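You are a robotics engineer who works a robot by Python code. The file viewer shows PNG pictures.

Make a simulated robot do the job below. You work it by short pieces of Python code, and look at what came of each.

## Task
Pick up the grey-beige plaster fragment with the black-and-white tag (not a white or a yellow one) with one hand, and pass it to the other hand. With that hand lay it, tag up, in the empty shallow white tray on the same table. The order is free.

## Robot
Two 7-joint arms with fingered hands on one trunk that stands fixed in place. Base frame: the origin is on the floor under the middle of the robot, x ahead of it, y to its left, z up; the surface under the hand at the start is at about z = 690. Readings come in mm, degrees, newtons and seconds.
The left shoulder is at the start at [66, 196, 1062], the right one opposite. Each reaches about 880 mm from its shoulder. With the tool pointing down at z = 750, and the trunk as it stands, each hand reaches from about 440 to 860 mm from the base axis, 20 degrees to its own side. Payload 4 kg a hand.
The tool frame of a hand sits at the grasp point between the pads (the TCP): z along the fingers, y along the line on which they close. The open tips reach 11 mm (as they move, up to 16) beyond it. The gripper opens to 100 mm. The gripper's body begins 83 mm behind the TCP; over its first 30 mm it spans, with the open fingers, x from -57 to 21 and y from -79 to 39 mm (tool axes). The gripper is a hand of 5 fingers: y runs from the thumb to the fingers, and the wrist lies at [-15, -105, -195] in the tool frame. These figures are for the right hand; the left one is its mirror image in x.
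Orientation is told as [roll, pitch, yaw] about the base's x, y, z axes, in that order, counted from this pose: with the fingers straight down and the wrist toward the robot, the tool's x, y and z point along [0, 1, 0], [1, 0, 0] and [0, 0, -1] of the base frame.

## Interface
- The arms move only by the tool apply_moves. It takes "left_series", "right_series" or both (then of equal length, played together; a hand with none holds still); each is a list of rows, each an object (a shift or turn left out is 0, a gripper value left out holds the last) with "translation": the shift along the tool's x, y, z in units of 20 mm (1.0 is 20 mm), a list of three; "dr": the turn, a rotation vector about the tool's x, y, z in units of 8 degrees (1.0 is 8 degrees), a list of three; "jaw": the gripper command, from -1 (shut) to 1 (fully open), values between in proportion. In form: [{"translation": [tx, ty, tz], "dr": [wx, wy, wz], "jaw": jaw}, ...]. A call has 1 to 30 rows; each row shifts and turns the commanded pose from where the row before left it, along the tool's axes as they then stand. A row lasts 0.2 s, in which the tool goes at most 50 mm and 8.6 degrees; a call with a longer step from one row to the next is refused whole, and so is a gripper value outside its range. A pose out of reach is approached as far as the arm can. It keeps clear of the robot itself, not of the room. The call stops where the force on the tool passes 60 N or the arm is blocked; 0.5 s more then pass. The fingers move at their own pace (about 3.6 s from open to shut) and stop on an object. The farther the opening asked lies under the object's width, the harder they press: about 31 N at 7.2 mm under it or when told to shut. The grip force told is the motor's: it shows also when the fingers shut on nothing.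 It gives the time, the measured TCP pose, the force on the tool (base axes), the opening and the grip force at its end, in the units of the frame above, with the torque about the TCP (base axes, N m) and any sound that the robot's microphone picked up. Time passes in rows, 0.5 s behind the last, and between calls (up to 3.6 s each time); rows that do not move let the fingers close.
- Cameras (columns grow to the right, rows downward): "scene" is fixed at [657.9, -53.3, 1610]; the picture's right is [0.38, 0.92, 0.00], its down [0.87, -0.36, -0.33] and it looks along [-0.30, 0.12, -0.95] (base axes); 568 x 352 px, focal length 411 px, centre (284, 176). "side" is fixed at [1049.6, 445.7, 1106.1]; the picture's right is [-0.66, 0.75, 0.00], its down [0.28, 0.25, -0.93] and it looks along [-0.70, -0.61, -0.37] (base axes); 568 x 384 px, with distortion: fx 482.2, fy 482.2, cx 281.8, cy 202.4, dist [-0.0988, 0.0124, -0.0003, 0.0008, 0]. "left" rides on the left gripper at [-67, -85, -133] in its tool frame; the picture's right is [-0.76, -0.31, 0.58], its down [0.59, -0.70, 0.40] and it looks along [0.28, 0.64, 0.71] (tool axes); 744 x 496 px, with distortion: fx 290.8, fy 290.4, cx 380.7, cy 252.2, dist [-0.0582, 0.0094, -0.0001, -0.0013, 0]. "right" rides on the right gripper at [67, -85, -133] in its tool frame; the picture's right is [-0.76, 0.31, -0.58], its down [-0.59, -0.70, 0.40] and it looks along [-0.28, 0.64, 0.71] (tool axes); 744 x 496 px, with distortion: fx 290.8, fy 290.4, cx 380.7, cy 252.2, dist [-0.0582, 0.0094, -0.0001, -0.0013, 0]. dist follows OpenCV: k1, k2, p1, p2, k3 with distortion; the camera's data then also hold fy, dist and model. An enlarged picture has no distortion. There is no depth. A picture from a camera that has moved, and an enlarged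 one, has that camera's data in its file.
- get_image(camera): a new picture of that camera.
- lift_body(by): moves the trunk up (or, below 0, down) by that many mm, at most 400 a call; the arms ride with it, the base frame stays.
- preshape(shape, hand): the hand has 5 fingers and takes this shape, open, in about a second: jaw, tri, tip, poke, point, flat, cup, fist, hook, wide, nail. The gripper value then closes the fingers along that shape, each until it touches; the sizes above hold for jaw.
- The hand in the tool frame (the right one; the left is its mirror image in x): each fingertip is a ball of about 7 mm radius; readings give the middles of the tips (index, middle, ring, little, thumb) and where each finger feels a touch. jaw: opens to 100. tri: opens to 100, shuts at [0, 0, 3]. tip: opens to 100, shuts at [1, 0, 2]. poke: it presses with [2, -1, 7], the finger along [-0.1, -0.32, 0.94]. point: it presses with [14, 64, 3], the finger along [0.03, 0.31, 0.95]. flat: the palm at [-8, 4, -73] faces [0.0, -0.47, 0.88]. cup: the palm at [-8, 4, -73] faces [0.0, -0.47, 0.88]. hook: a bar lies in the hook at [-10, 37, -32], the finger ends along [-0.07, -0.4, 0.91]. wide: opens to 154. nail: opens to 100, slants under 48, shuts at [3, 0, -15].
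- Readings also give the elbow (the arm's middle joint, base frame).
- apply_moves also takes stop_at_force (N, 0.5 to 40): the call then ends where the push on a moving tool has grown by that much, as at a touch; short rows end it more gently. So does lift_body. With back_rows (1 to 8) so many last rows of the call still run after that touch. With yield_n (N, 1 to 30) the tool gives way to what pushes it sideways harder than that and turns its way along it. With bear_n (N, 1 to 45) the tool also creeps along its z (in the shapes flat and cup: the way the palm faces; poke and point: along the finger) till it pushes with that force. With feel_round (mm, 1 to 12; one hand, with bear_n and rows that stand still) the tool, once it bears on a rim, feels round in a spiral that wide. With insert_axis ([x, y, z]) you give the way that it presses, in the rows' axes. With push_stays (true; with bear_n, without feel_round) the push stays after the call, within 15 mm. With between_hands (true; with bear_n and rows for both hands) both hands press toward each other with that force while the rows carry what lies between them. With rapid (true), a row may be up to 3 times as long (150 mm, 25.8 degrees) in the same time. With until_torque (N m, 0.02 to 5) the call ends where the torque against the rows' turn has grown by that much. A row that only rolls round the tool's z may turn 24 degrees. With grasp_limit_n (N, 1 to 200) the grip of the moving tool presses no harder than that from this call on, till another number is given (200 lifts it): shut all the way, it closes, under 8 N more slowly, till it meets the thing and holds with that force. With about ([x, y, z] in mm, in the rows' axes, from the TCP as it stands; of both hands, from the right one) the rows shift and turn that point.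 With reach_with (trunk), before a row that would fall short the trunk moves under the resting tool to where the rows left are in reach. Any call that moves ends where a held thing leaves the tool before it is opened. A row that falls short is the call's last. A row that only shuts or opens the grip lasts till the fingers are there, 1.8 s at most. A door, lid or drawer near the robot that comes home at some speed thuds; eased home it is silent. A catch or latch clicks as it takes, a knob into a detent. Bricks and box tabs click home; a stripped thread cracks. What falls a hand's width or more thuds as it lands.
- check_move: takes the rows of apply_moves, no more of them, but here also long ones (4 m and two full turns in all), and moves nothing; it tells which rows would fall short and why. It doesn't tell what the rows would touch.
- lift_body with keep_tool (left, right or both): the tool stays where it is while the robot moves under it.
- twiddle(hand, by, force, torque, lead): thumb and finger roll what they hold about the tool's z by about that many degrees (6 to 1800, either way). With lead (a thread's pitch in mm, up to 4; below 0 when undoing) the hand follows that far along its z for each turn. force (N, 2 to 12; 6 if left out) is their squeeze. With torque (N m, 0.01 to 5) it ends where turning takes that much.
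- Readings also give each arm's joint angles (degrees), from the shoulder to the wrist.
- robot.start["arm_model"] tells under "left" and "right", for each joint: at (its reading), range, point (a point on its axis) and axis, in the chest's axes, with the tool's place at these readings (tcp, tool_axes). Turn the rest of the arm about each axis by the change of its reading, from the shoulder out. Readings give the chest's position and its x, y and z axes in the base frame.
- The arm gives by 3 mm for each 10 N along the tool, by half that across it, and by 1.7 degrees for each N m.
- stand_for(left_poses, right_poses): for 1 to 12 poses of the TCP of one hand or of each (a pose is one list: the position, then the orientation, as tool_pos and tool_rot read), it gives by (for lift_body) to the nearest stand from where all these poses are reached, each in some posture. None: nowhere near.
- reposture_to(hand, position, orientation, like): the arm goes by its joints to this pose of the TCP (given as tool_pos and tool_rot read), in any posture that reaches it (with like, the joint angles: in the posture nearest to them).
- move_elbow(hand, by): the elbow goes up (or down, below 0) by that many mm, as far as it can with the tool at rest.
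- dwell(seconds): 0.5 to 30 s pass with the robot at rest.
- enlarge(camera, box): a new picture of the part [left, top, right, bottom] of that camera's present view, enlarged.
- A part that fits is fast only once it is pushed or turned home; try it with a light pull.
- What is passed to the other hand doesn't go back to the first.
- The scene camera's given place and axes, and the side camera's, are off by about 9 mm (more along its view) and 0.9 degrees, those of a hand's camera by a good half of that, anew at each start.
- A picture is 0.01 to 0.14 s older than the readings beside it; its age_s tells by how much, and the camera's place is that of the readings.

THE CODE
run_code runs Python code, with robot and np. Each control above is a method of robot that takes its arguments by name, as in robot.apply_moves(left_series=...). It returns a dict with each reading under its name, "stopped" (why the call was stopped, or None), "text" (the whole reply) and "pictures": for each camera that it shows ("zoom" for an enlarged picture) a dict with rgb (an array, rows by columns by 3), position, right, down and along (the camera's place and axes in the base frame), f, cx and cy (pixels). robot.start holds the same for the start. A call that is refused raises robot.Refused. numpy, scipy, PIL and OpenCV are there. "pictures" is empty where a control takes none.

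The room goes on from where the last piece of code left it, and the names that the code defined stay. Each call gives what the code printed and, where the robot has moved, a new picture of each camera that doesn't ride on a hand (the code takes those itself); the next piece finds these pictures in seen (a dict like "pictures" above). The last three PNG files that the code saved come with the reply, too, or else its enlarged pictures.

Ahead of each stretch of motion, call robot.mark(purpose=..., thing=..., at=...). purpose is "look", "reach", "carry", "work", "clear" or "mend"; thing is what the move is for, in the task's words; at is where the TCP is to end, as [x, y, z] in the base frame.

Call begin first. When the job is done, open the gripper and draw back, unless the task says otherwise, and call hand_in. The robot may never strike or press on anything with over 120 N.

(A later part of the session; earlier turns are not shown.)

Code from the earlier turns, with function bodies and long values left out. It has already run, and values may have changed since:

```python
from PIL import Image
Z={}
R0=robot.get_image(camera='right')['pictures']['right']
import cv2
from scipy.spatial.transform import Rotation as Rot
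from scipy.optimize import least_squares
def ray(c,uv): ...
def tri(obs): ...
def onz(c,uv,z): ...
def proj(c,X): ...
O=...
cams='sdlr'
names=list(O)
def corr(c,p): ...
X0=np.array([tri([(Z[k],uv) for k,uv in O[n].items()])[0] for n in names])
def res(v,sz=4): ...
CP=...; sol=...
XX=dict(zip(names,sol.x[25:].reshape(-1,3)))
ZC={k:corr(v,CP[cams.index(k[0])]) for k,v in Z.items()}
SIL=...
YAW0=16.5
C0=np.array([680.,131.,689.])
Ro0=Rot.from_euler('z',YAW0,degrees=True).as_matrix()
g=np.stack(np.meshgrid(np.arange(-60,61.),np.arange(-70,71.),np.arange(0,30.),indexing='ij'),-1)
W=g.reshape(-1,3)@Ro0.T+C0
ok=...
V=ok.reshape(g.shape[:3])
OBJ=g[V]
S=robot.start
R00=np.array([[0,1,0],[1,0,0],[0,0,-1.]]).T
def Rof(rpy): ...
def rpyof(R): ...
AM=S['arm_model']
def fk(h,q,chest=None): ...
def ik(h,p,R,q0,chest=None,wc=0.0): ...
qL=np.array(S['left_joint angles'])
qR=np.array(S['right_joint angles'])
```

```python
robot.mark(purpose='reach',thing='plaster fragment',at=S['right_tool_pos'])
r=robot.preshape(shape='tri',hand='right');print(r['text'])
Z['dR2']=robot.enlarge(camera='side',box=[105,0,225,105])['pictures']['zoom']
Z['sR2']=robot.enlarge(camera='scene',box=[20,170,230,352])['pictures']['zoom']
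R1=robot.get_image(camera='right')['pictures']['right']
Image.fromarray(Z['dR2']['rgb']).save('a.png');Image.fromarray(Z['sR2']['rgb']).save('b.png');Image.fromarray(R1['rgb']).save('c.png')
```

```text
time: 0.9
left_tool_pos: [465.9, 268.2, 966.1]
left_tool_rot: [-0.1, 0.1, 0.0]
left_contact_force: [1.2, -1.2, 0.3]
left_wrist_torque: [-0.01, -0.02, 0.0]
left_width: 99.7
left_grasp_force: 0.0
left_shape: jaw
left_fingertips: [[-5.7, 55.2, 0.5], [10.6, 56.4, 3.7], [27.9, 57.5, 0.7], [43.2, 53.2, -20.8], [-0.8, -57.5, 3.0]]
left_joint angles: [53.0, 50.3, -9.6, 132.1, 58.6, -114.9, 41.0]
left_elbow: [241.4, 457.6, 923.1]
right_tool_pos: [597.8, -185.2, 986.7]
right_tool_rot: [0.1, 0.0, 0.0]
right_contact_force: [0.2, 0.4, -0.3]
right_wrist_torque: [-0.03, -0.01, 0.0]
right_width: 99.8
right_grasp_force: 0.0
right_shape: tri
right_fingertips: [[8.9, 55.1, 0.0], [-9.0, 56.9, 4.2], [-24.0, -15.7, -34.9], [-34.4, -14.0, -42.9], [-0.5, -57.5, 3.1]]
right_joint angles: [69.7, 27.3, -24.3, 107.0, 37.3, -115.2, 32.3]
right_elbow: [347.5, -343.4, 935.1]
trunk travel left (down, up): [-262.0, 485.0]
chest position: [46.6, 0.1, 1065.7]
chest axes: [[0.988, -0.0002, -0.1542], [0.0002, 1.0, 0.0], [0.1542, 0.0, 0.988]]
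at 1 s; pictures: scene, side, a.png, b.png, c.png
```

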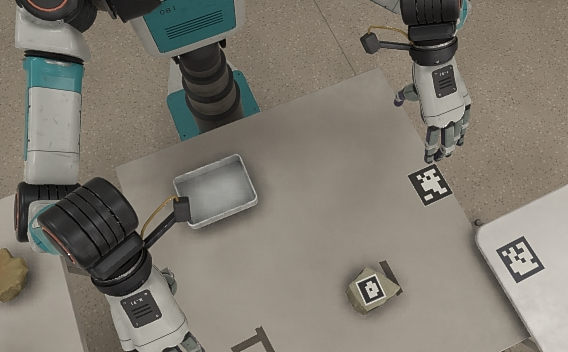

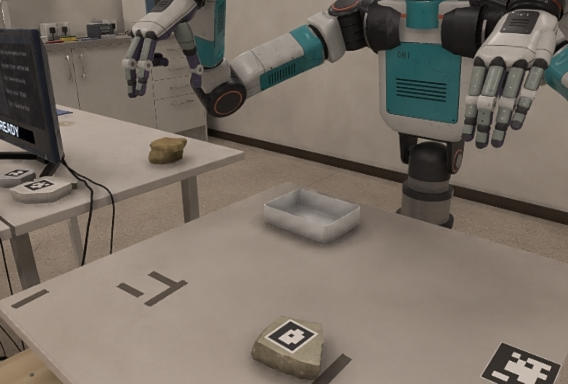

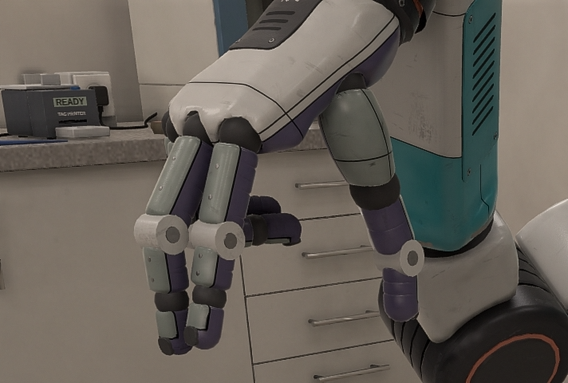

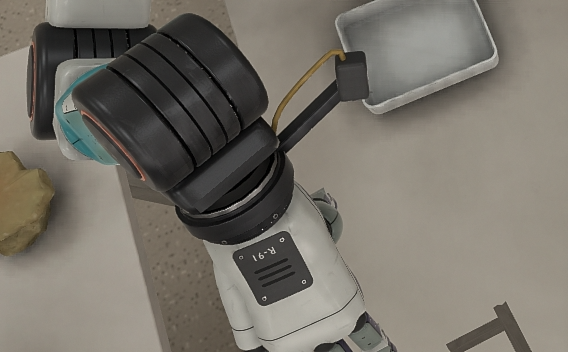

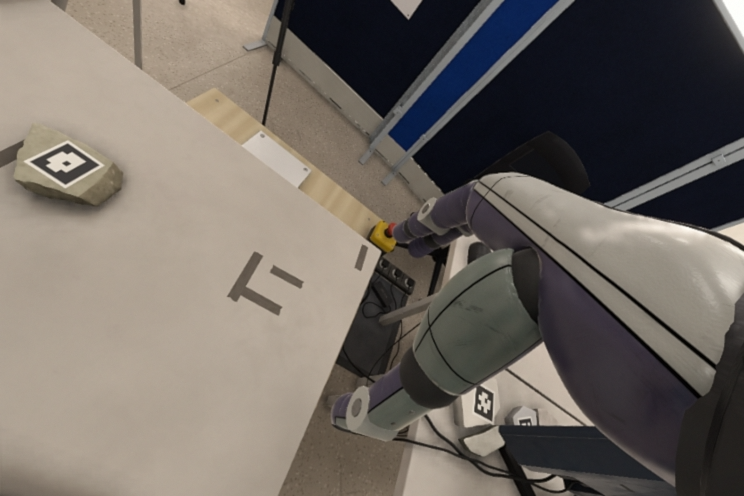

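```python
last=r
def tips(r,h): return np.array(r[h+'_fingertips'])@Rof(r[h+'_tool_rot']).T+r[h+'_tool_pos']
TR=tips(S,'right');TL=tips(S,'left')
FIX=[('dR',TR[0],(207,318)),('dR',TR[4],(396,294)),('dL',TL[0],(282,324)),('dL',TL[1],(314,341)),('dL',TL[2],(350,339)),('dL',TL[3],(397,297)),('sL',TL[0],(301,330)),('sL',TL[4],(240,212)),('sL',TL[3],(366,293))]
def res2(v):
    cp=v[:24].reshape(4,6)
    return np.r_[res(v,3),np.concatenate([(proj(corr(Z[k],cp[cams.index(k[0])]),x)[0]-uv)/2.5 for k,x,uv in FIX])]
sol=least_squares(res2,sol.x);CP=sol.x[:24].reshape(4,6);print(sol.cost,sol.x[24]);print(np.round(CP,2).tolist())
XX2=dict(zip(names,sol.x[25:].reshape(-1,3)))
for n in names[:8]:print(n,XX2[n],XX2[n]-XX[n])
ZC={k:corr(v,CP[cams.index(k[0])]) for k,v in Z.items()}
for a,b in [((358,52),(497,167)),((419,207),(340,251)),((192,301),(67,155)),((130,137),(224,86))]: print(*tri([(ZC['s2'],a),(ZC['d2'],b)]))
def handmodel(h,w=100):
    d=(100-w)/2
    ch={'index':[(12,38,-82,11),(10,54-.6*d,-39,9.5),(9,55-.85*d,-15,8),(9,56-d,0,7.5)],
    'middle':[(-10,40,-82,11),(-9,58-.6*d,-39,9.5),(-9,58-.85*d,-12,8),(-9,57-d,4,7.5)],
    'ring':[(-30,36,-83,11),(-28,22,-41,9.5),(-26,-1,-34,8),(-24,-16,-35,7.5)],
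    'little':[(-47,26,-90,11),(-42,18,-50,9.5),(-37,0,-43,8),(-34,-14,-43,7.5)],
    'thumb':[(6,-30,-95,17),(4,-36,-72,16),(2,-42,-52,12),(0,-54+.75*d,-22,11),(0,-57.5+d,3,8)],
    'palm1':[(8,30,-88,15),(2,-10,-105,21),(-5,-40,-122,24)],
    'palm2':[(-40,22,-92,16),(-35,-10,-105,21),(-25,-40,-122,24)],
    'wrist':[(-15,-62,-138,40),(-15,-72,-151,40),(-15,-105,-195,58)],
    'bracket':[(15,-62,-138,7),(68,-92,-141,7)],
    'camera':[(69,-90,-138,15),(72,-97,-146,15)]}
    out=[];nm=[]
    for k,c in ch.items():
        c=np.array(c,float)
        for a,b in zip(c[:-1],c[1:]):
            n=max(2,int(np.linalg.norm(a[:3]-b[:3])/5))
            for t in np.linspace(0,1,n):out.append(a+(b-a)*t);nm.append(k)
    out=np.array(out)
    if h=='left':out[:,0]*=-1
    return out,nm
def overlay(c,rgb,items,fn,step=3):
    im=rgb.copy()
    for h,p,R,w in items:
        m,_=handmodel(h,w);P=m[:,:3]@R.T+p;uv=proj(c,P);dd=(P-c['position'])@c['along']
        for (u,v),rr,d in list(zip(uv,m[:,3],dd))[::step]:
            if d>20:cv2.circle(im,(int(u),int(v)),int(c['f']*rr/d),(0,255,0),1)
    Image.fromarray(im).save(fn)
pR,RR=np.array(S['right_tool_pos']),Rof(S['right_tool_rot']);pL,RL=np.array(S['left_tool_pos']),Rof(S['left_tool_rot'])
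overlay(ZC['dR2'],Z['dR2']['rgb'],[('right',pR,RR,100)],'a.png')
overlay(ZC['sR2'],Z['sR2']['rgb'],[('right',pR,RR,100)],'b.png')
overlay(ZC['sL'],Z['sL']['rgb'],[('left',pL,RL,100)],'c.png')
```

```text
25.197530765639943 689.6593677544237
[[-5.34, 1.71, -12.27, -0.13, -0.3, -0.56], [0.6, 2.42, -3.61, -0.01, -0.85, 0.05], [-8.1, -1.15, 9.68, -0.08, 0.02, 0.47], [-0.33, 2.16, -3.02, 0.17, 0.34, -0.45]]
A [652.3 156.4 719.5] [-4.5  1.1  0.7]
B [702.1 155.6 719.4] [-4.6  1.1  0.6]
C [701.5 108.7 719.5] [-4.6  1.2  0.6]
D [651.7 109.5 719.4] [-4.5  1.2  0.7]
P1 [631.3 144.4 718.5] [-4.5  1.2  0.7]
P2 [696.  191.4 718.6] [-4.6  1.1  0.6]
P3 [712.3 107.7 718.7] [-4.6  1.2  0.6]
P4 [651.6  94.6 718.6] [-4.5  1.2  0.7]
[295.2 -12.  729.4] [0.4 0.4]
[406.8 -14.4 728.5] [0.7 0.7]
[ 408.4 -163.5  730.9] [0.7 0.7]
[ 293.6 -166.2  729.4] [1.5 1.5]
at 1 s; pictures: a.png, b.png, c.png
```

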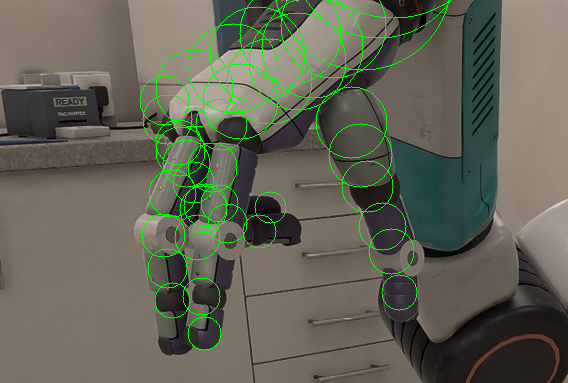

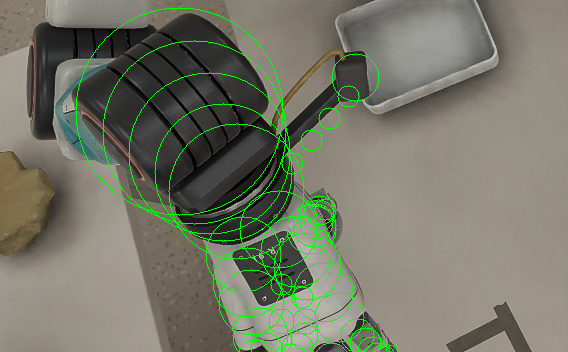

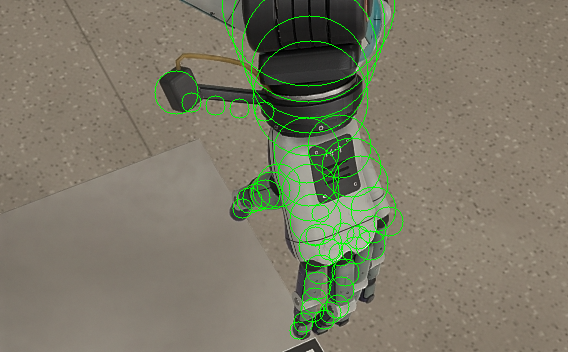

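```python
C0=np.array([675.5,132.2,689.7])
def rectify(c,rgb,z,x0,x1,y0,y1,s=4):
    xs=np.arange(x0,x1,1/s);ys=np.arange(y0,y1,1/s)
    G=np.stack(np.meshgrid(xs,ys,indexing='ij'),-1);P=np.c_[G.reshape(-1,2),np.full(G.shape[0]*G.shape[1],z)]
    uv=proj(c,P).reshape(G.shape[0],G.shape[1],2).astype(np.float32)
    return cv2.remap(rgb,uv[...,0],uv[...,1],cv2.INTER_LINEAR)
Image.fromarray(rectify(ZC['s2'],Z['s2']['rgb'],729.5,280,425,-185,5)).save('a.png')
Image.fromarray(rectify(ZC['d2'],Z['d2']['rgb'],729.5,280,425,-185,5)).save('b.png')
from scipy.spatial.distance import cdist
from scipy import ndimage
SURF=g[V&~ndimage.binary_erosion(V)][::3]
def place(h,p,R,w):
    m,nm=handmodel(h,w);return np.c_[m[:,:3]@R.T+p,m[:,3]],nm
def gap(a,b):
    D=cdist(a[0][:,:3],b[0][:,:3])-a[0][:,3:4]-b[0][:,3][None];i,j=np.unravel_index(D.argmin(),D.shape);return round(D[i,j],1),a[1][i],b[1][j]
def sub(a,keys,inv=False):
    idx=[i for i,n in enumerate(a[1]) if (n in keys)!=inv];return a[0][idx],[a[1][i] for i in idx]
for tl in(40,45,50):
  for tr in(5,10,15,20):
    a=place('left',[2.5,14,17],Rof([-tl,0,-1.5]),76);b=place('right',[0.5,-18,17],Rof([tr,0,-1.5]),70)
    F=('index','middle','thumb')
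    print(tl,tr,gap(a,b),gap(sub(a,F,True),sub(b,F,True)),'table',(a[0][:,2]-a[0][:,3]).min().round(1),'obj',gap(sub(a,('ring','little')),(np.c_[SURF,np.zeros(len(SURF))],['o']*len(SURF))))
for tr in(5,10,15,20):
  b=place('right',[0.5,-18,17],Rof([tr,0,-1.5]),80)[0]
  s=''
  for psi in(30,45,55,65,75,90):
    Rz=Rot.from_euler('z',psi,degrees=True).as_matrix();P=b[:,:3]@Rz.T;rim=39
    rr=np.sqrt(np.maximum(0,b[:,3]**2-np.maximum(0,P[:,2]-rim)**2));k=rr>0;Q=SURF@Rz.T
    lo=np.minimum((P[k,:2]-rr[k,None]).min(0),Q[:,:2].min(0));hi=np.maximum((P[k,:2]+rr[k,None]).max(0),Q[:,:2].max(0))
    s+=f' {psi}:{np.round(hi-lo)}'
  print(tr,s)
```

```text
40 5 (np.float64(-17.8), 'camera', 'camera') (np.float64(-17.8), 'camera', 'camera') table 0.7 obj (np.float64(3.0), 'ring', 'o')
40 10 (np.float64(-6.0), 'camera', 'camera') (np.float64(-6.0), 'camera', 'camera') table 0.7 obj (np.float64(3.0), 'ring', 'o')
40 15 (np.float64(2.3), 'index', 'index') (np.float64(7.0), 'camera', 'camera') table 0.7 obj (np.float64(3.0), 'ring', 'o')
40 20 (np.float64(2.4), 'index', 'index') (np.float64(20.4), 'camera', 'camera') table 0.7 obj (np.float64(3.0), 'ring', 'o')
45 5 (np.float64(-6.1), 'camera', 'camera') (np.float64(-6.1), 'camera', 'camera') table 0.3 obj (np.float64(2.9), 'ring', 'o')
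45 10 (np.float64(3.0), 'index', 'index') (np.float64(6.9), 'camera', 'camera') table 0.3 obj (np.float64(2.9), 'ring', 'o')
45 15 (np.float64(2.9), 'index', 'index') (np.float64(20.1), 'camera', 'camera') table 0.3 obj (np.float64(2.9), 'ring', 'o')
45 20 (np.float64(3.0), 'index', 'index') (np.float64(33.6), 'camera', 'camera') table 0.3 obj (np.float64(2.9), 'ring', 'o')
50 5 (np.float64(3.1), 'index', 'index') (np.float64(6.8), 'camera', 'camera') table 0.0 obj (np.float64(3.4), 'ring', 'o')
50 10 (np.float64(3.7), 'index', 'index') (np.float64(19.8), 'camera', 'camera') table 0.0 obj (np.float64(3.4), 'ring', 'o')
50 15 (np.float64(3.6), 'index', 'index') (np.float64(33.2), 'camera', 'camera') table 0.0 obj (np.float64(3.4), 'ring', 'o')
50 20 (np.float64(3.7), 'index', 'index') (np.float64(46.7), 'camera', 'camera') table 0.0 obj (np.float64(3.4), 'ring', 'o')
5  30:[113. 114.] 45:[110. 120.] 55:[106. 121.] 65:[ 99. 119.] 75:[ 93. 113.] 90:[102. 116.]
10  30:[115. 115.] 45:[112. 122.] 55:[108. 123.] 65:[101. 120.] 75:[ 95. 114.] 90:[105. 117.]
15  30:[116. 120.] 45:[114. 123.] 55:[110. 124.] 65:[103. 121.] 75:[101. 114.] 90:[111. 117.]
20  30:[117. 130.] 45:[116. 124.] 55:[112. 125.] 65:[112. 121.] 75:[115. 115.] 90:[126. 117.]
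at 1 s; pictures: a.png, b.png
```

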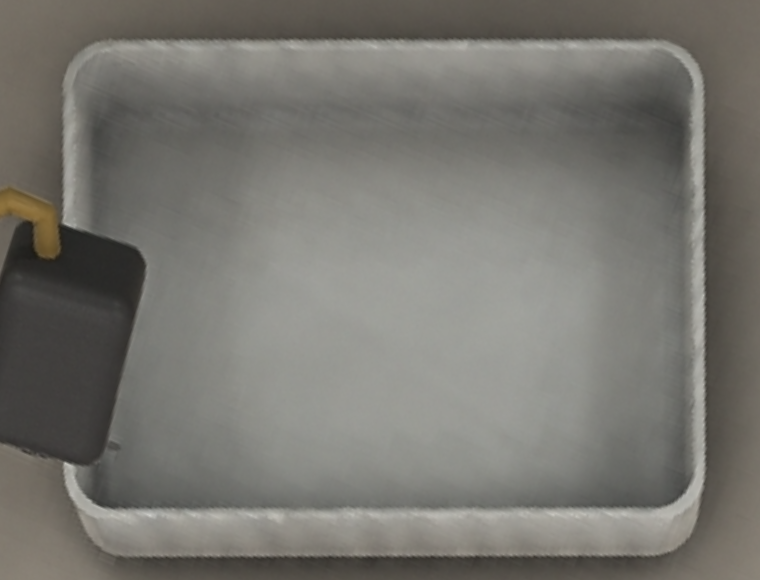

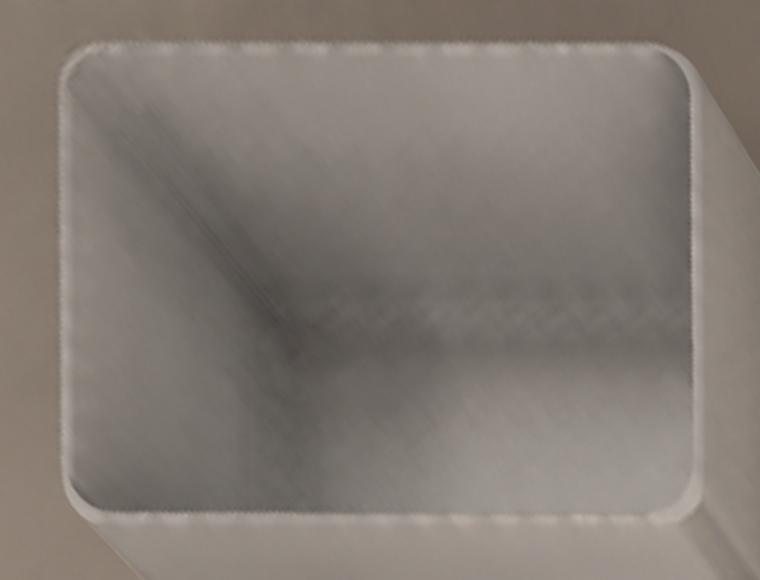

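```python
from scipy.spatial.transform import Slerp
from scipy.special import comb
def pose(h,r=None):
    r=r or last;return np.array(r[h+'_tool_pos'],float),Rof(r[h+'_tool_rot'])
def ease(n,a=.25):
    t=np.linspace(0,1,400);v=np.minimum(1,np.minimum(t,1-t)/a+.08);s=np.cumsum(v);s=(s-s[0])/(s[-1]-s[0])
    return np.interp(np.linspace(0,1,n+1),t,s)
def path(p0,R0_,ctrl,R1_,n,rs=(0,1)):
    P=np.array([p0]+list(ctrl),float);k=len(P)-1;t=np.linspace(0,1,300)
    B=sum(comb(k,i)*((t**i)*(1-t)**(k-i))[:,None]*P[i] for i in range(k+1))
    L=np.r_[0,np.cumsum(np.linalg.norm(np.diff(B,axis=0),axis=1))]+1e-9*t;s=ease(n)
    ps=np.stack([np.interp(s*L[-1],L,B[:,i]) for i in range(3)],1)
    Rs=Slerp([0,1],Rot.from_matrix([R0_,R1_]))(np.clip((s-rs[0])/(rs[1]-rs[0]),0,1)).as_matrix()
    return ps,Rs
def rows(ps,Rs,jaw=None):
    out=[]
    for i in range(1,len(ps)):
        d={'translation':(Rs[i-1].T@(ps[i]-ps[i-1])/20).tolist(),'dr':(Rot.from_matrix(Rs[i-1].T@Rs[i]).as_rotvec(degrees=True)/8).tolist()}
        if jaw is not None:d['jaw']=float(jaw)
        out.append(d)
    return out
def show(r,hs=('left','right')):
    print('t',r['time'],'stopped',r['stopped'])
    for l in r['text'].split('\n'):
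        if any(l.startswith(h) for h in hs) or not l.startswith(('left','right','time','chest axes','trunk')):print(' ',l)
gL=np.array([2.5,17,19.]);RgL=Rof([-50,0,-1.5]);gR=np.array([0.5,-19,17.]);RgR=Rof([12,0,-1.5])
PG=C0+Ro0@gL;RG=Ro0@RgL;PRE=PG+Ro0@[0,22,55]
print(PG,rpyof(RG),PRE)
q,e,m=ik('left',PG,RG,qL);print('pick',q,e,m,fk('left',q)[2][3:6])
for c,yw in(([600,20,780],10),([600,20,780],16.5),([580,0,780],16.5),([580,30,780],25)):
    Ro=Rot.from_euler('z',yw,degrees=True).as_matrix()
    a=ik('left',c+Ro@gL,Ro@RgL,q);b=ik('right',c+Ro@gR,Ro@RgR,qR);print(c,yw,a[0],round(a[2]),b[0],round(b[2]))
for yw in(65,73,80):
    Ro=Rot.from_euler('z',yw,degrees=True).as_matrix()
    b=ik('right',np.array([346,-92,693.])+Ro@gR,Ro@RgR,qR);print('tray',yw,b,fk('right',b[0])[2][3])
p0,Rr0=pose('left');ps,Rs=path(p0,Rr0,[PRE+Ro0@[0,28,70],PRE],RG,12,(0,.95));rw=rows(ps,Rs,1)
print(max(np.linalg.norm(x['translation'])*20 for x in rw),max(np.linalg.norm(x['dr'])*8 for x in rw))
print(robot.check_move(left_series=rw+rows(*path(PRE,RG,[PG],RG,4)))['text'])
print(onz(corr(S['pictures']['scene'],CP[0]),(478,232),700),onz(corr(S['pictures']['scene'],CP[0]),(535,345),700))
```

```text
[673.1 149.2 708.7] [-50.   0.  15.] [666.8 170.3 763.7]
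pick [ 31.5  20.8 -11.5  84.7  48.8 -48.8  35. ] 0.0191010815813184 43.82143108645049 [[217.6 312.5 776.3]
 [323.4 308.3 772.8]
 [530.3 275.5 822.5]]
[600, 20, 780] 10 [ 29.9  16.8 -17.  109.   36.7 -64.6  52.3] 35 [ 60.3  23.3 -51.9 101.1  35.5 -80.6  51.6] 34
[600, 20, 780] 16.5 [ 27.6  14.5 -17.2 112.4  27.3 -65.7  59.1] 32 [ 59.6  23.1 -49.6  99.3  39.4 -78.3  42.8] 37
[580, 0, 780] 16.5 [ 26.4  15.3 -21.  116.   23.8 -66.   64.1] 28 [ 54.9  25.  -44.9 105.   38.5 -81.3  41.3] 34
[580, 30, 780] 25 [ 20.5   6.9 -12.9 120.1  14.6 -70.4  60.9] 24 [ 54.8  19.5 -42.7 100.4  40.6 -81.1  30.9] 34
tray 65 (array([ 16.1,  39.1, -21.7, 128.3,  65.3, -81. , -14.7]), np.float64(0.00680860516049104), np.float64(15.702052694675643)) [ 128.5 -404.   795.4]
tray 73 (array([ 17.8,  34.7, -20.3, 125.2,  68. , -87.8, -23.2]), np.float64(0.004488671355702456), np.float64(18.784119899640416)) [ 139.1 -383.1  782.9]
tray 80 (array([ 20.4,  33.1, -21.4, 122.6,  70.7, -91.5, -29. ]), np.float64(0.004046955423253326), np.float64(21.442678673190983)) [ 152.4 -374.5  781.1]
32.4374418335603 5.783437025982816
every row is in reach
left fingertips at the last pose, as now bent (base frame): [[729.0, 161.0, 714.0], [728.0, 169.0, 699.0], [726.0, 183.0, 688.0], [714.0, 206.0, 690.0], [619.0, 133.0, 707.0]]
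[660.4 409.8 700. ] [904.3 393.5 700. ]
at 1 s; pictures: scene, side
```

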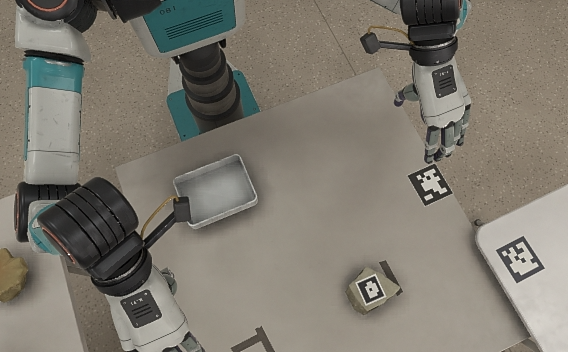

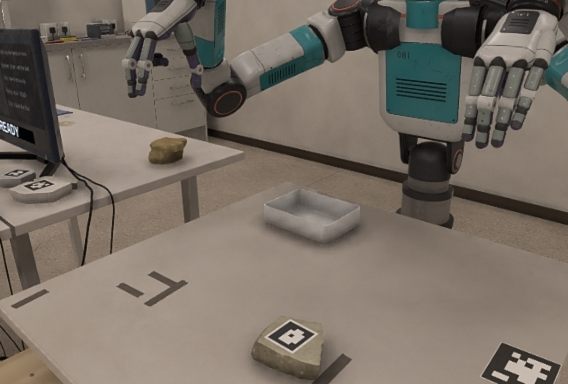

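```python
robot.mark(purpose='reach',thing='plaster fragment',at=PG.tolist())
last=robot.preshape(shape='tri',hand='left')
p0,Rr0=pose('left');ps,Rs=path(p0,Rr0,[PRE+Ro0@[0,28,70],PRE],RG,12,(0,.95))
last=robot.apply_moves(left_series=rows(ps,Rs,1));show(last,('left',))
L1=robot.get_image(camera='left')['pictures']['left'];rL1=last
Image.fromarray(L1['rgb']).save('a.png')
uv=proj(L1,np.array([XX2[n] for n in names[:8]]));print(uv)
lo=uv.min(0)-40;hi=uv.max(0)+40
Z['l5']=robot.enlarge(camera='left',box=[int(max(0,lo[0])),int(max(0,lo[1])),int(min(744,hi[0])),int(min(496,hi[1]))])['pictures']['zoom']
Image.fromarray(Z['l5']['rgb']).save('b.png')
```

```text
t 5.2 stopped None
  left_tool_pos: [666.9, 171.5, 764.4]
  left_tool_rot: [-49.9, 0.1, 15.0]
  left_contact_force: [-0.3, -0.6, 0.3]
  left_wrist_torque: [0.01, 0.02, 0.0]
  left_width: 99.7
  left_grasp_force: 0.1
  left_shape: tri
  left_fingertips: [[-7.5, 55.1, -0.1], [9.4, 57.4, 4.3], [24.0, -16.5, -40.7], [33.0, -15.4, -47.2], [-0.8, -57.5, 3.0]]
  left_joint angles: [34.3, 30.1, -15.5, 91.6, 52.4, -51.5, 44.3]
  left_elbow: [221.9, 362.5, 806.2]
  left joints allow a turn about the tool's z of: [100.0, -140.0]
  chest position: [46.5, 0.1, 1066.2]
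[[389.2 368.9]
 [385.4 306.7]
 [442.  311.5]
 [455.2 371.7]
 [410.1 403. ]
 [338.8 310.5]
 [440.3 301.3]
 [474.4 372.8]]
at 5 s; pictures: scene, side, a.png, b.png
```

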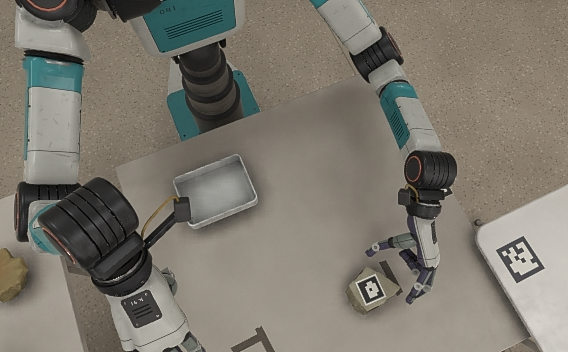

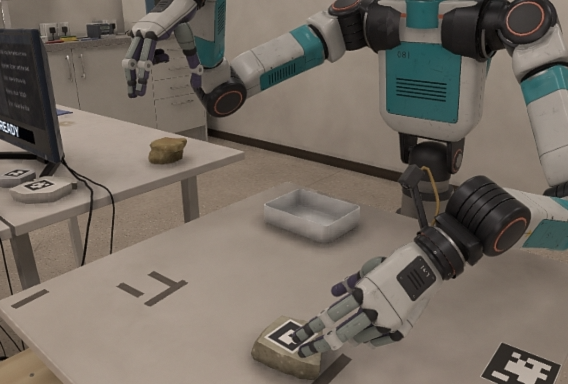

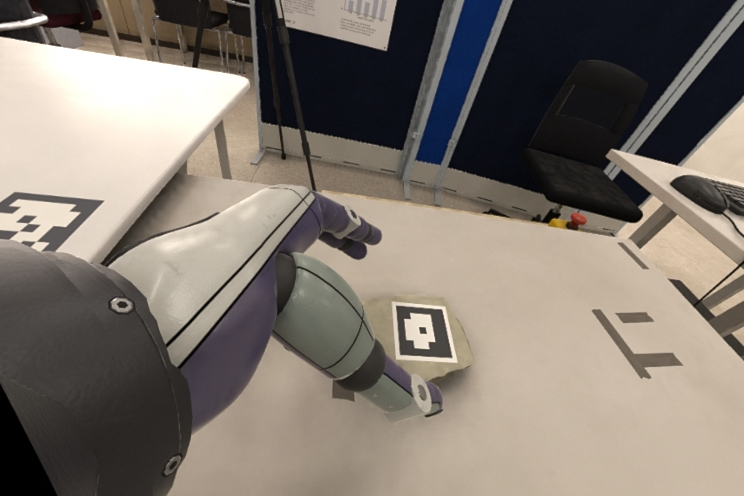

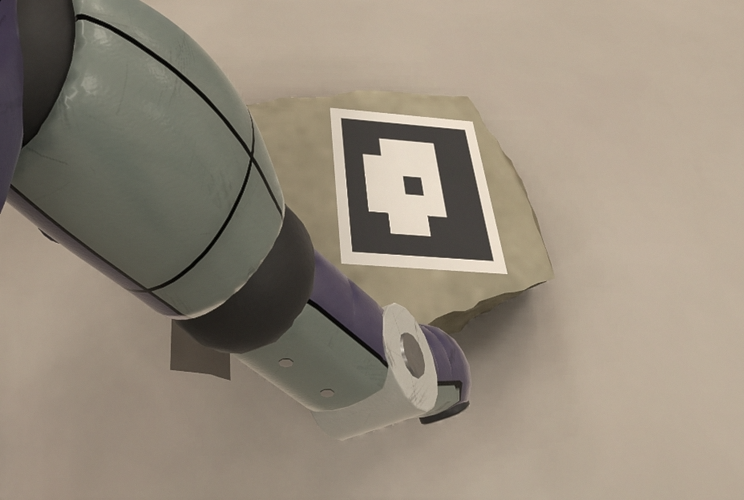

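```python
Z['l6']=robot.enlarge(camera='left',box=[575,295,700,390])['pictures']['zoom']
Z['s6']=robot.enlarge(camera='scene',box=[335,220,455,320])['pictures']['zoom']
Z['d6']=robot.enlarge(camera='side',box=[240,250,420,384])['pictures']['zoom']
```

```text
at 5 s; pictures: 039_zoom.png, 040_zoom.png, 041_zoom.png
```

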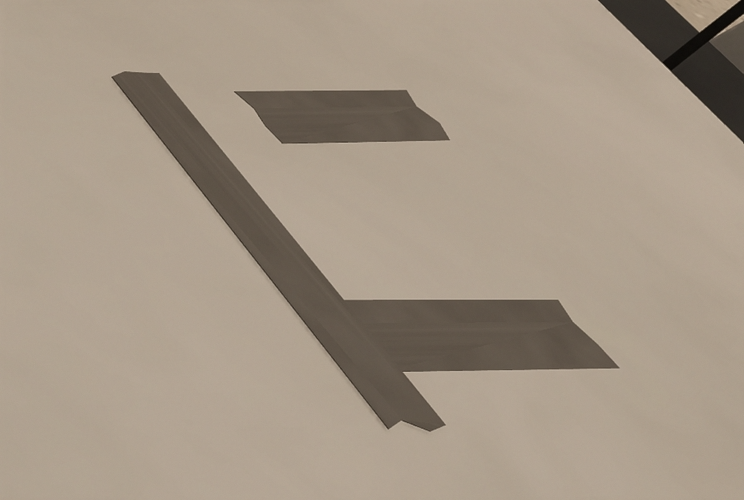

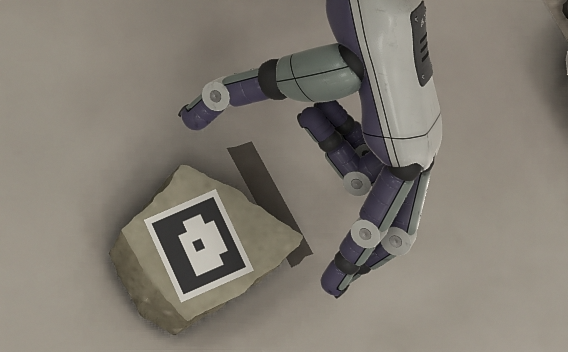

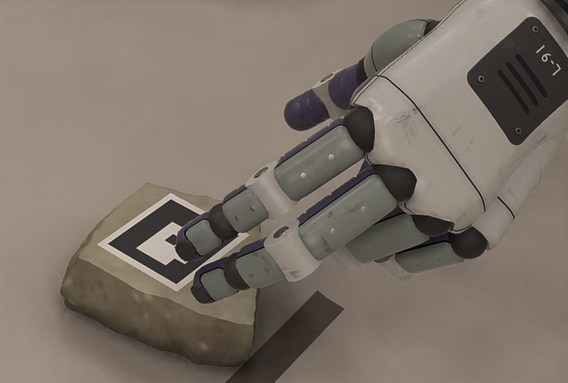

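```python
for n,uv in dict(A=(342,264),B=(330,108),C=(472,121),D=(507,274),P3=(467,96),P4=(547,281),T1=(230,380),T2=(170,370)).items():O[n]['l5']=uv
for n,uv in dict(M7=(111,76),M8=(160,73),M1=(388,429),M2=(446,425),M3=(403,372),M4=(344,300),M5=(620,368),M6=(558,300),M9=(406,90)).items():O[n]['l6']=uv
T1=tips(rL1,'left')
FIX+=[('s6',T1[4],(195,116)),('s6',T1[0],(334,281)),('s6',T1[2],(311,120)),('d6',T1[4],(300,114)),('d6',T1[0],(192,243)),('d6',T1[1],(208,286))]
def corr(c,p):
    A=np.array([c['right'],c['down'],c['along']]).T;B=A@cv2.Rodrigues(np.radians(p[3:6]))[0];c2=dict(c)
    c2['position']=c['position']+A@p[:3];c2['right'],c2['down'],c2['along']=B.T
    return c2
def res3(v):
    cp=v[:24].reshape(4,6);zt=v[24];ex=v[25:31];X=v[31:].reshape(-1,3);r=[]
    cc={k:corr(Z[k],cp[cams.index(k[0])]+(ex if k in('l1','l3','l4') else 0)) for k in Z}
    for n,x in zip(names,X):
        for k,uv in O[n].items(): r+=list((proj(cc[k],x)[0]-uv)/(3 if n[0]=='P' else 1.2))
        if n[0] in 'TMG': r.append((x[2]-zt)/0.3)
    for k,x,uv in FIX:r+=list((proj(cc[k],x)[0]-uv)/2.5)
    for i in range(4):
        s=1 if i<2 else .55
        r+=list(cp[i,:3]/(np.array([6,6,10])*s))+list(cp[i,3:]/(.55*s))
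    r+=list(ex[:3]/1.)+list(ex[3:]/.15)
    r.append((zt-690)/5)
    return np.array(r)
sol3=least_squares(res3,np.r_[np.zeros(24),690,np.zeros(6),sol.x[25:]]);CP=sol3.x[:24].reshape(4,6)
print(sol3.cost,sol3.x[24],sol3.x[25:31]);print(np.round(CP,2).tolist());print(np.sqrt(np.diag(np.linalg.inv(sol3.jac.T@sol3.jac)))[[24,31,32,33]])
XX3=dict(zip(names,sol3.x[31:].reshape(-1,3)))
for n in names[:8]:print(n,XX3[n],XX3[n]-XX2[n])
ZC={k:corr(v,CP[cams.index(k[0])]) for k,v in Z.items()}
for a,b in [((358,52),(497,167)),((419,207),(340,251)),((192,301),(67,155)),((130,137),(224,86))]: print(*tri([(ZC['s2'],a),(ZC['d2'],b)]))
```

```text
29.666875589642274 690.6511873746483 [ 1.7  0.   0.3 -0.   0.1 -0. ]
[[-0.67, -1.22, 13.82, -0.32, 0.2, 0.49], [2.25, 3.29, 0.11, -0.65, -0.3, 0.51], [-4.54, -0.3, -13.47, -0.37, -0.23, -0.32], [-3.29, -0.06, 1.27, -0.42, -0.19, 0.34]]
[0.8 0.6 0.5 0.7]
A [652.1 156.5 720.5] [-0.2  0.1  1. ]
B [701.9 155.8 720.4] [-0.2  0.1  1. ]
C [701.3 109.  720.5] [-0.2  0.2  1. ]
D [651.6 109.7 720.4] [-0.1  0.2  1. ]
P1 [631.2 144.6 719.5] [-0.1  0.1  1. ]
P2 [695.7 191.5 719.6] [-0.2  0.1  1. ]
P3 [712.1 107.9 719.6] [-0.2  0.3  1. ]
P4 [651.6  95.2 718.8] [0.  0.7 0.1]
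[295.6 -11.9 730.2] [0.4 0.4]
[407.  -14.2 729.3] [0.7 0.7]
[ 408.8 -163.   731.7] [0.7 0.7]
[ 294.1 -165.8  730.2] [1.6 1.6]
at 5 s; pictures: none, as the robot has not moved
```

```python
C0=np.array([675.3,132.3,690.7]);PG=C0+Ro0@gL
TAG=np.array([(XX3[n]-C0)@Ro0 for n in 'ABCD']);TOP=np.array([(XX3[n]-C0)@Ro0 for n in('P1','P2','P3','P4')])
robot.mark(purpose='reach',thing='plaster fragment',at=PG.tolist())
p0,Rr0=pose('left');ps,Rs=path(p0,Rr0,[PG+Ro0@[0,7,25],PG],RG,6)
last=robot.apply_moves(left_series=rows(ps,Rs,1),stop_at_force=6);show(last,('left',))
Z['s7']=robot.enlarge(camera='scene',box=[330,240,440,325])['pictures']['zoom']
Z['d7']=robot.enlarge(camera='side',box=[240,280,390,384])['pictures']['zoom']
Z['l7']=robot.enlarge(camera='left',box=[280,190,520,430])['pictures']['zoom']
```

```text
t 8.1 stopped None
  left_tool_pos: [674.3, 149.7, 710.7]
  left_tool_rot: [-50.2, -0.3, 15.0]
  left_contact_force: [-0.4, 0.3, 0.4]
  left_wrist_torque: [0.01, -0.02, -0.01]
  left_width: 99.7
  left_grasp_force: 0.1
  left_shape: tri
  left_fingertips: [[-7.5, 55.1, -0.1], [9.4, 57.4, 4.3], [24.0, -16.5, -40.7], [33.0, -15.4, -47.2], [-0.8, -57.5, 3.0]]
  left_joint angles: [33.0, 25.8, -18.0, 84.8, 51.2, -44.5, 39.8]
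  left_elbow: [222.1, 335.3, 790.9]
  left joints allow a turn about the tool's z of: [80.0, -130.0]
  chest position: [47.8, 0.1, 1064.4]
at 8 s; pictures: scene, side, 043_zoom.png, 044_zoom.png, 045_zoom.png
```

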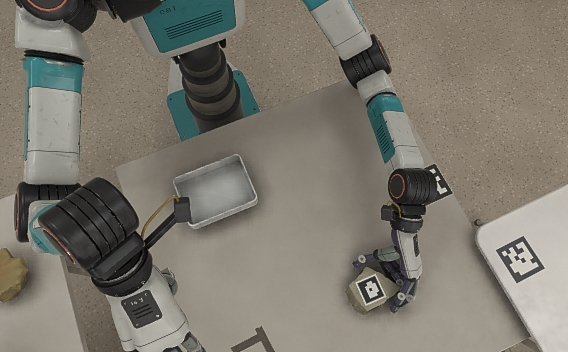

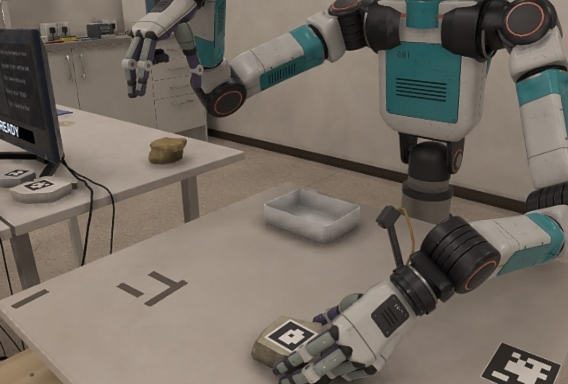

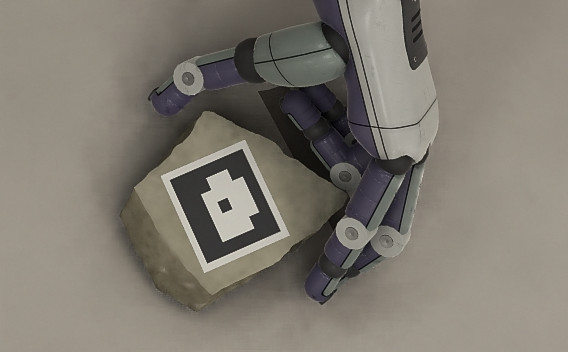

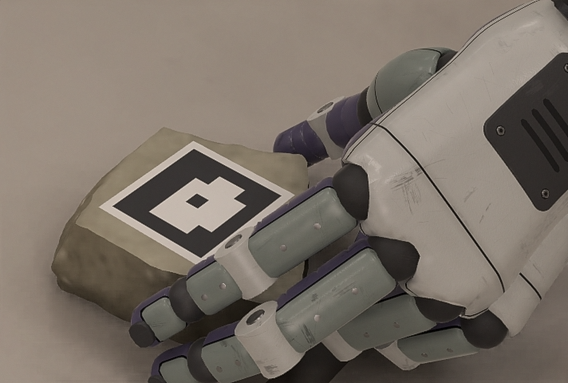

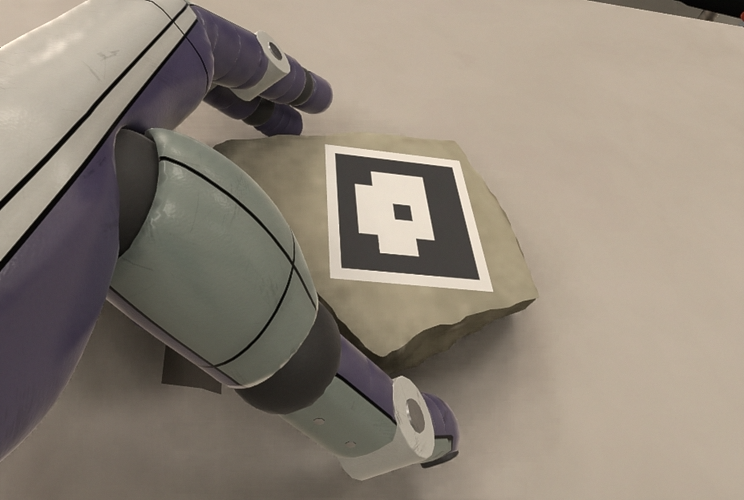

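```python
rpre=last
last=robot.apply_moves(left_series=[{'translation':[0,0,0.075],'jaw':0.7},{'jaw':-1}],grasp_limit_n=18);show(last,('left',))
Z['s8']=robot.enlarge(camera='scene',box=[330,240,440,325])['pictures']['zoom']
Z['d8']=robot.enlarge(camera='side',box=[240,280,390,384])['pictures']['zoom']
Z['l8']=robot.enlarge(camera='left',box=[280,190,520,430])['pictures']['zoom']
```

```text
t 10.3 stopped None
  left_tool_pos: [674.8, 148.1, 709.2]
  left_tool_rot: [-50.2, -0.4, 15.0]
  left_contact_force: [0.3, 1.0, 0.0]
  left_wrist_torque: [-0.01, -0.07, 0.02]
  left_width: 65.9
  left_grasp_force: 18.0
  left_shape: tri
  left_fingertips: [[-8.8, 35.4, 4.2], [7.9, 40.5, 4.1], [23.1, -19.4, -48.3], [31.6, -17.9, -56.8], [-0.3, -46.8, 2.6]]
  left_touch: [[-7.0, 31.7, 4.4], [8.8, 35.8, 4.3], -, -, [-0.5, -40.9, 2.4]]
  left_joint angles: [33.0, 25.6, -18.1, 84.7, 51.1, -44.3, 39.6]
  left_elbow: [223.0, 338.5, 791.2]
  left joints allow a turn about the tool's z of: [80.0, -130.0]
  chest position: [47.8, 0.1, 1064.3]
at 10 s; pictures: scene, side, 048_zoom.png, 049_zoom.png, 050_zoom.png
```

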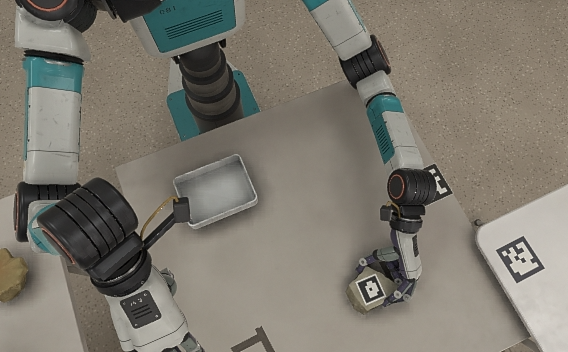

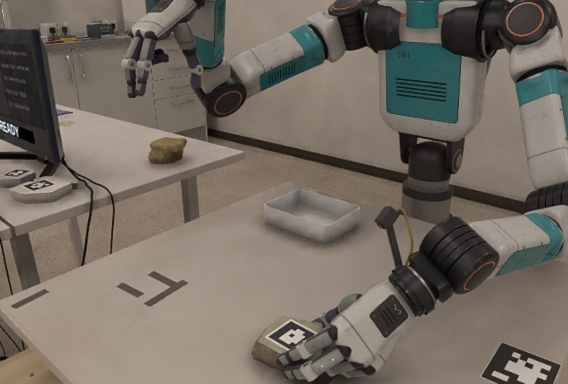

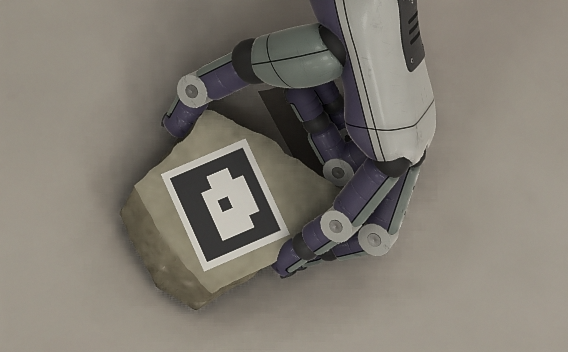

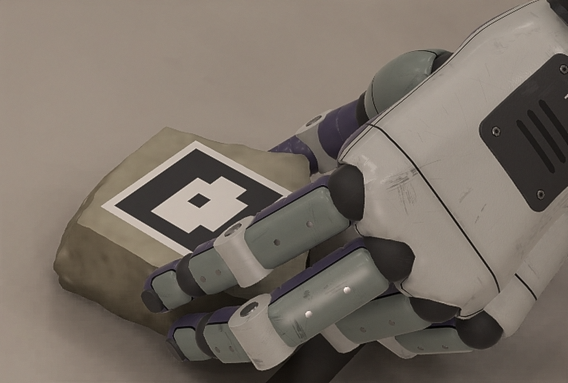

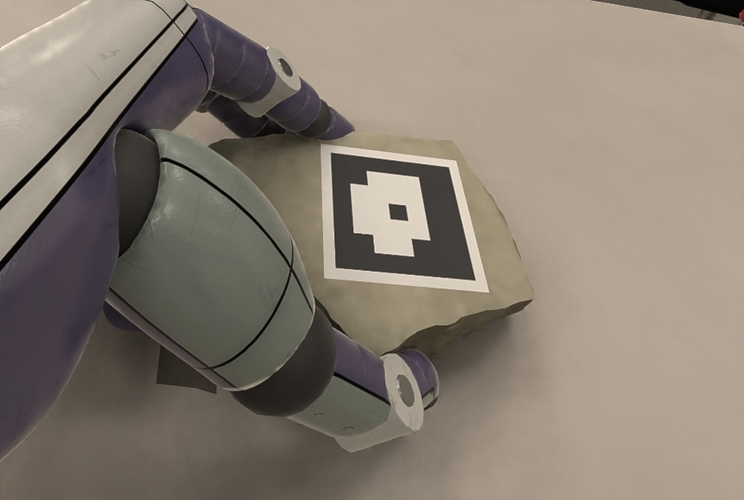

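```python
rgrip=last
def fitobj(obs,p0,R0_):
    def f(v):
        R=cv2.Rodrigues(v[3:])[0]@R0_
        return np.concatenate([(proj(c,x@R.T+p0+v[:3])-uv).ravel() for c,x,uv in obs])
    s=least_squares(f,np.zeros(6),x_scale=[1,1,1,.01,.01,.01]);return p0+s.x[:3],cv2.Rodrigues(s.x[3:])[0]@R0_,np.abs(s.fun).max()
def zc(k):return corr(Z[k],CP[cams.index(k[0])])
def eul(R):return Rot.from_matrix(R).as_euler('xyz',degrees=True)
po,Ro,e=fitobj([(zc('l8'),TAG,[(324,278),(320,144),(456,160),(489,292)]),(zc('s8'),TAG,[(246,138),(289,235),(205,271),(161,175)])],C0,Ro0)
print(po,eul(Ro),e)
pl,Rl=pose('left');oL=Rl.T@(po-pl);oRL=Rl.T@Ro
print('left tips in object',(tips(last,'left')-po)@Ro)
H=np.array([600,20,770.]);gR=np.array([1,-22,17.]);RgR=Rof([10,0,-2.5])
PLH=pl+H-po
PRH=H+Ro0@gR;RRH=Ro0@RgR;PRP=PRH+Ro0@[0,-22,50]
n=12
a=path(pl,Rl,[pl+[0,0,80],PLH+[20,30,0],PLH],Rl,n)
pr,Rr=pose('right');b=path(pr,Rr,[PRP+Ro0@[0,-25,45],PRP],RRH,n,(0,.95))
print([gap(place('left',a[0][i],a[1][i],70),place('right',b[0][i],b[1][i],100))[0] for i in range(n+1)],gap(place('left',PLH,Rl,70),place('right',PRH,RRH,70)))
b2=path(PRP,RRH,[PRH],RRH,4)
ck=robot.check_move(left_series=rows(*a)+[{}]*4,right_series=rows(*b)+rows(*b2));print(ck['text'])
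if ck['text'].count('every row is in reach'):
    robot.mark(purpose='carry',thing='plaster fragment',at=PLH.tolist())
    last=robot.apply_moves(left_series=rows(*a),right_series=rows(*b,0.8));show(last)
    Z['s9']=robot.enlarge(camera='scene',box=[220,180,380,320])['pictures']['zoom']
    Z['l9']=robot.enlarge(camera='left',box=[280,190,520,430])['pictures']['zoom']
    Z['r9']=robot.enlarge(camera='right',box=[230,200,470,440])['pictures']['zoom']
```

```text
[675.7 133.8 691.5] [-0.   0.3 16.1] 4.133725601185006
left tips in object [[ 38.2   4.5  22.1]
 [ 43.7  15.1   9.4]
 [-15.5  66.2  30.6]
 [-13.8  78.2  29.6]
 [-43.7  12.7  15.7]]
[np.float64(370.9), np.float64(364.0), np.float64(347.7), np.float64(320.0), np.float64(285.6), np.float64(249.3), np.float64(213.7), np.float64(179.1), np.float64(142.7), np.float64(105.2), np.float64(73.9), np.float64(55.8), np.float64(48.9)] (np.float64(8.0), 'index', 'index')
every row is in reach
left fingertips at the last pose, as now bent (base frame): [[636.0, 35.0, 792.0], [637.0, 46.0, 779.0], [567.0, 79.0, 801.0], [565.0, 91.0, 800.0], [555.0, 20.0, 785.0]]
right fingertips at the last pose, as now bent (base frame): [[657.0, 22.0, 788.0], [663.0, 6.0, 781.0], [598.0, -34.0, 823.0], [600.0, -44.0, 828.0], [550.0, -14.0, 783.0]]
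t 13.8 stopped None
  left_tool_pos: [599.4, 33.9, 787.7]
  left_tool_rot: [-50.0, -0.2, 15.0]
  left_contact_force: [0.0, -0.5, -2.6]
  left_wrist_torque: [0.02, 0.03, 0.02]
  left_width: 65.0
  left_grasp_force: 17.4
  left_shape: tri
  left_fingertips: [[-7.8, 37.1, 3.4], [7.9, 40.5, 4.1], [22.9, -20.4, -54.9], [31.6, -17.2, -63.2], [-0.4, -44.1, 3.1]]
  left_touch: [[-7.0, 32.5, 4.5], [9.1, 36.3, 4.4], -, -, [-0.5, -40.7, 2.5]]
  left_joint angles: [28.4, 18.4, -21.4, 111.2, 27.5, -61.4, 63.2]
  left_elbow: [200.8, 296.4, 761.0]
  right_tool_pos: [612.7, -23.6, 836.1]
  right_tool_rot: [9.6, 0.0, 14.0]
  right_contact_force: [0.2, 0.1, 0.3]
  right_wrist_torque: [0.0, 0.0, -0.01]
  right_width: 89.8
  right_grasp_force: 0.1
  right_shape: tri
  right_fingertips: [[9.2, 50.4, 1.8], [-8.4, 51.3, 4.6], [-23.0, -17.0, -40.7], [-33.4, -16.0, -47.6], [0.1, -51.6, 3.1]]
  right_joint angles: [59.6, 21.2, -41.6, 101.0, 38.0, -87.1, 38.1]
  right_elbow: [336.6, -301.7, 873.5]
  left joints allow a turn about the tool's z of: [40.0, -120.0]
  right joints allow a turn about the tool's z of: [150.0, -130.0]
  chest position: [47.9, 0.0, 1064.0]
at 14 s; pictures: scene, side, 054_zoom.png, 055_zoom.png, 056_zoom.png
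```

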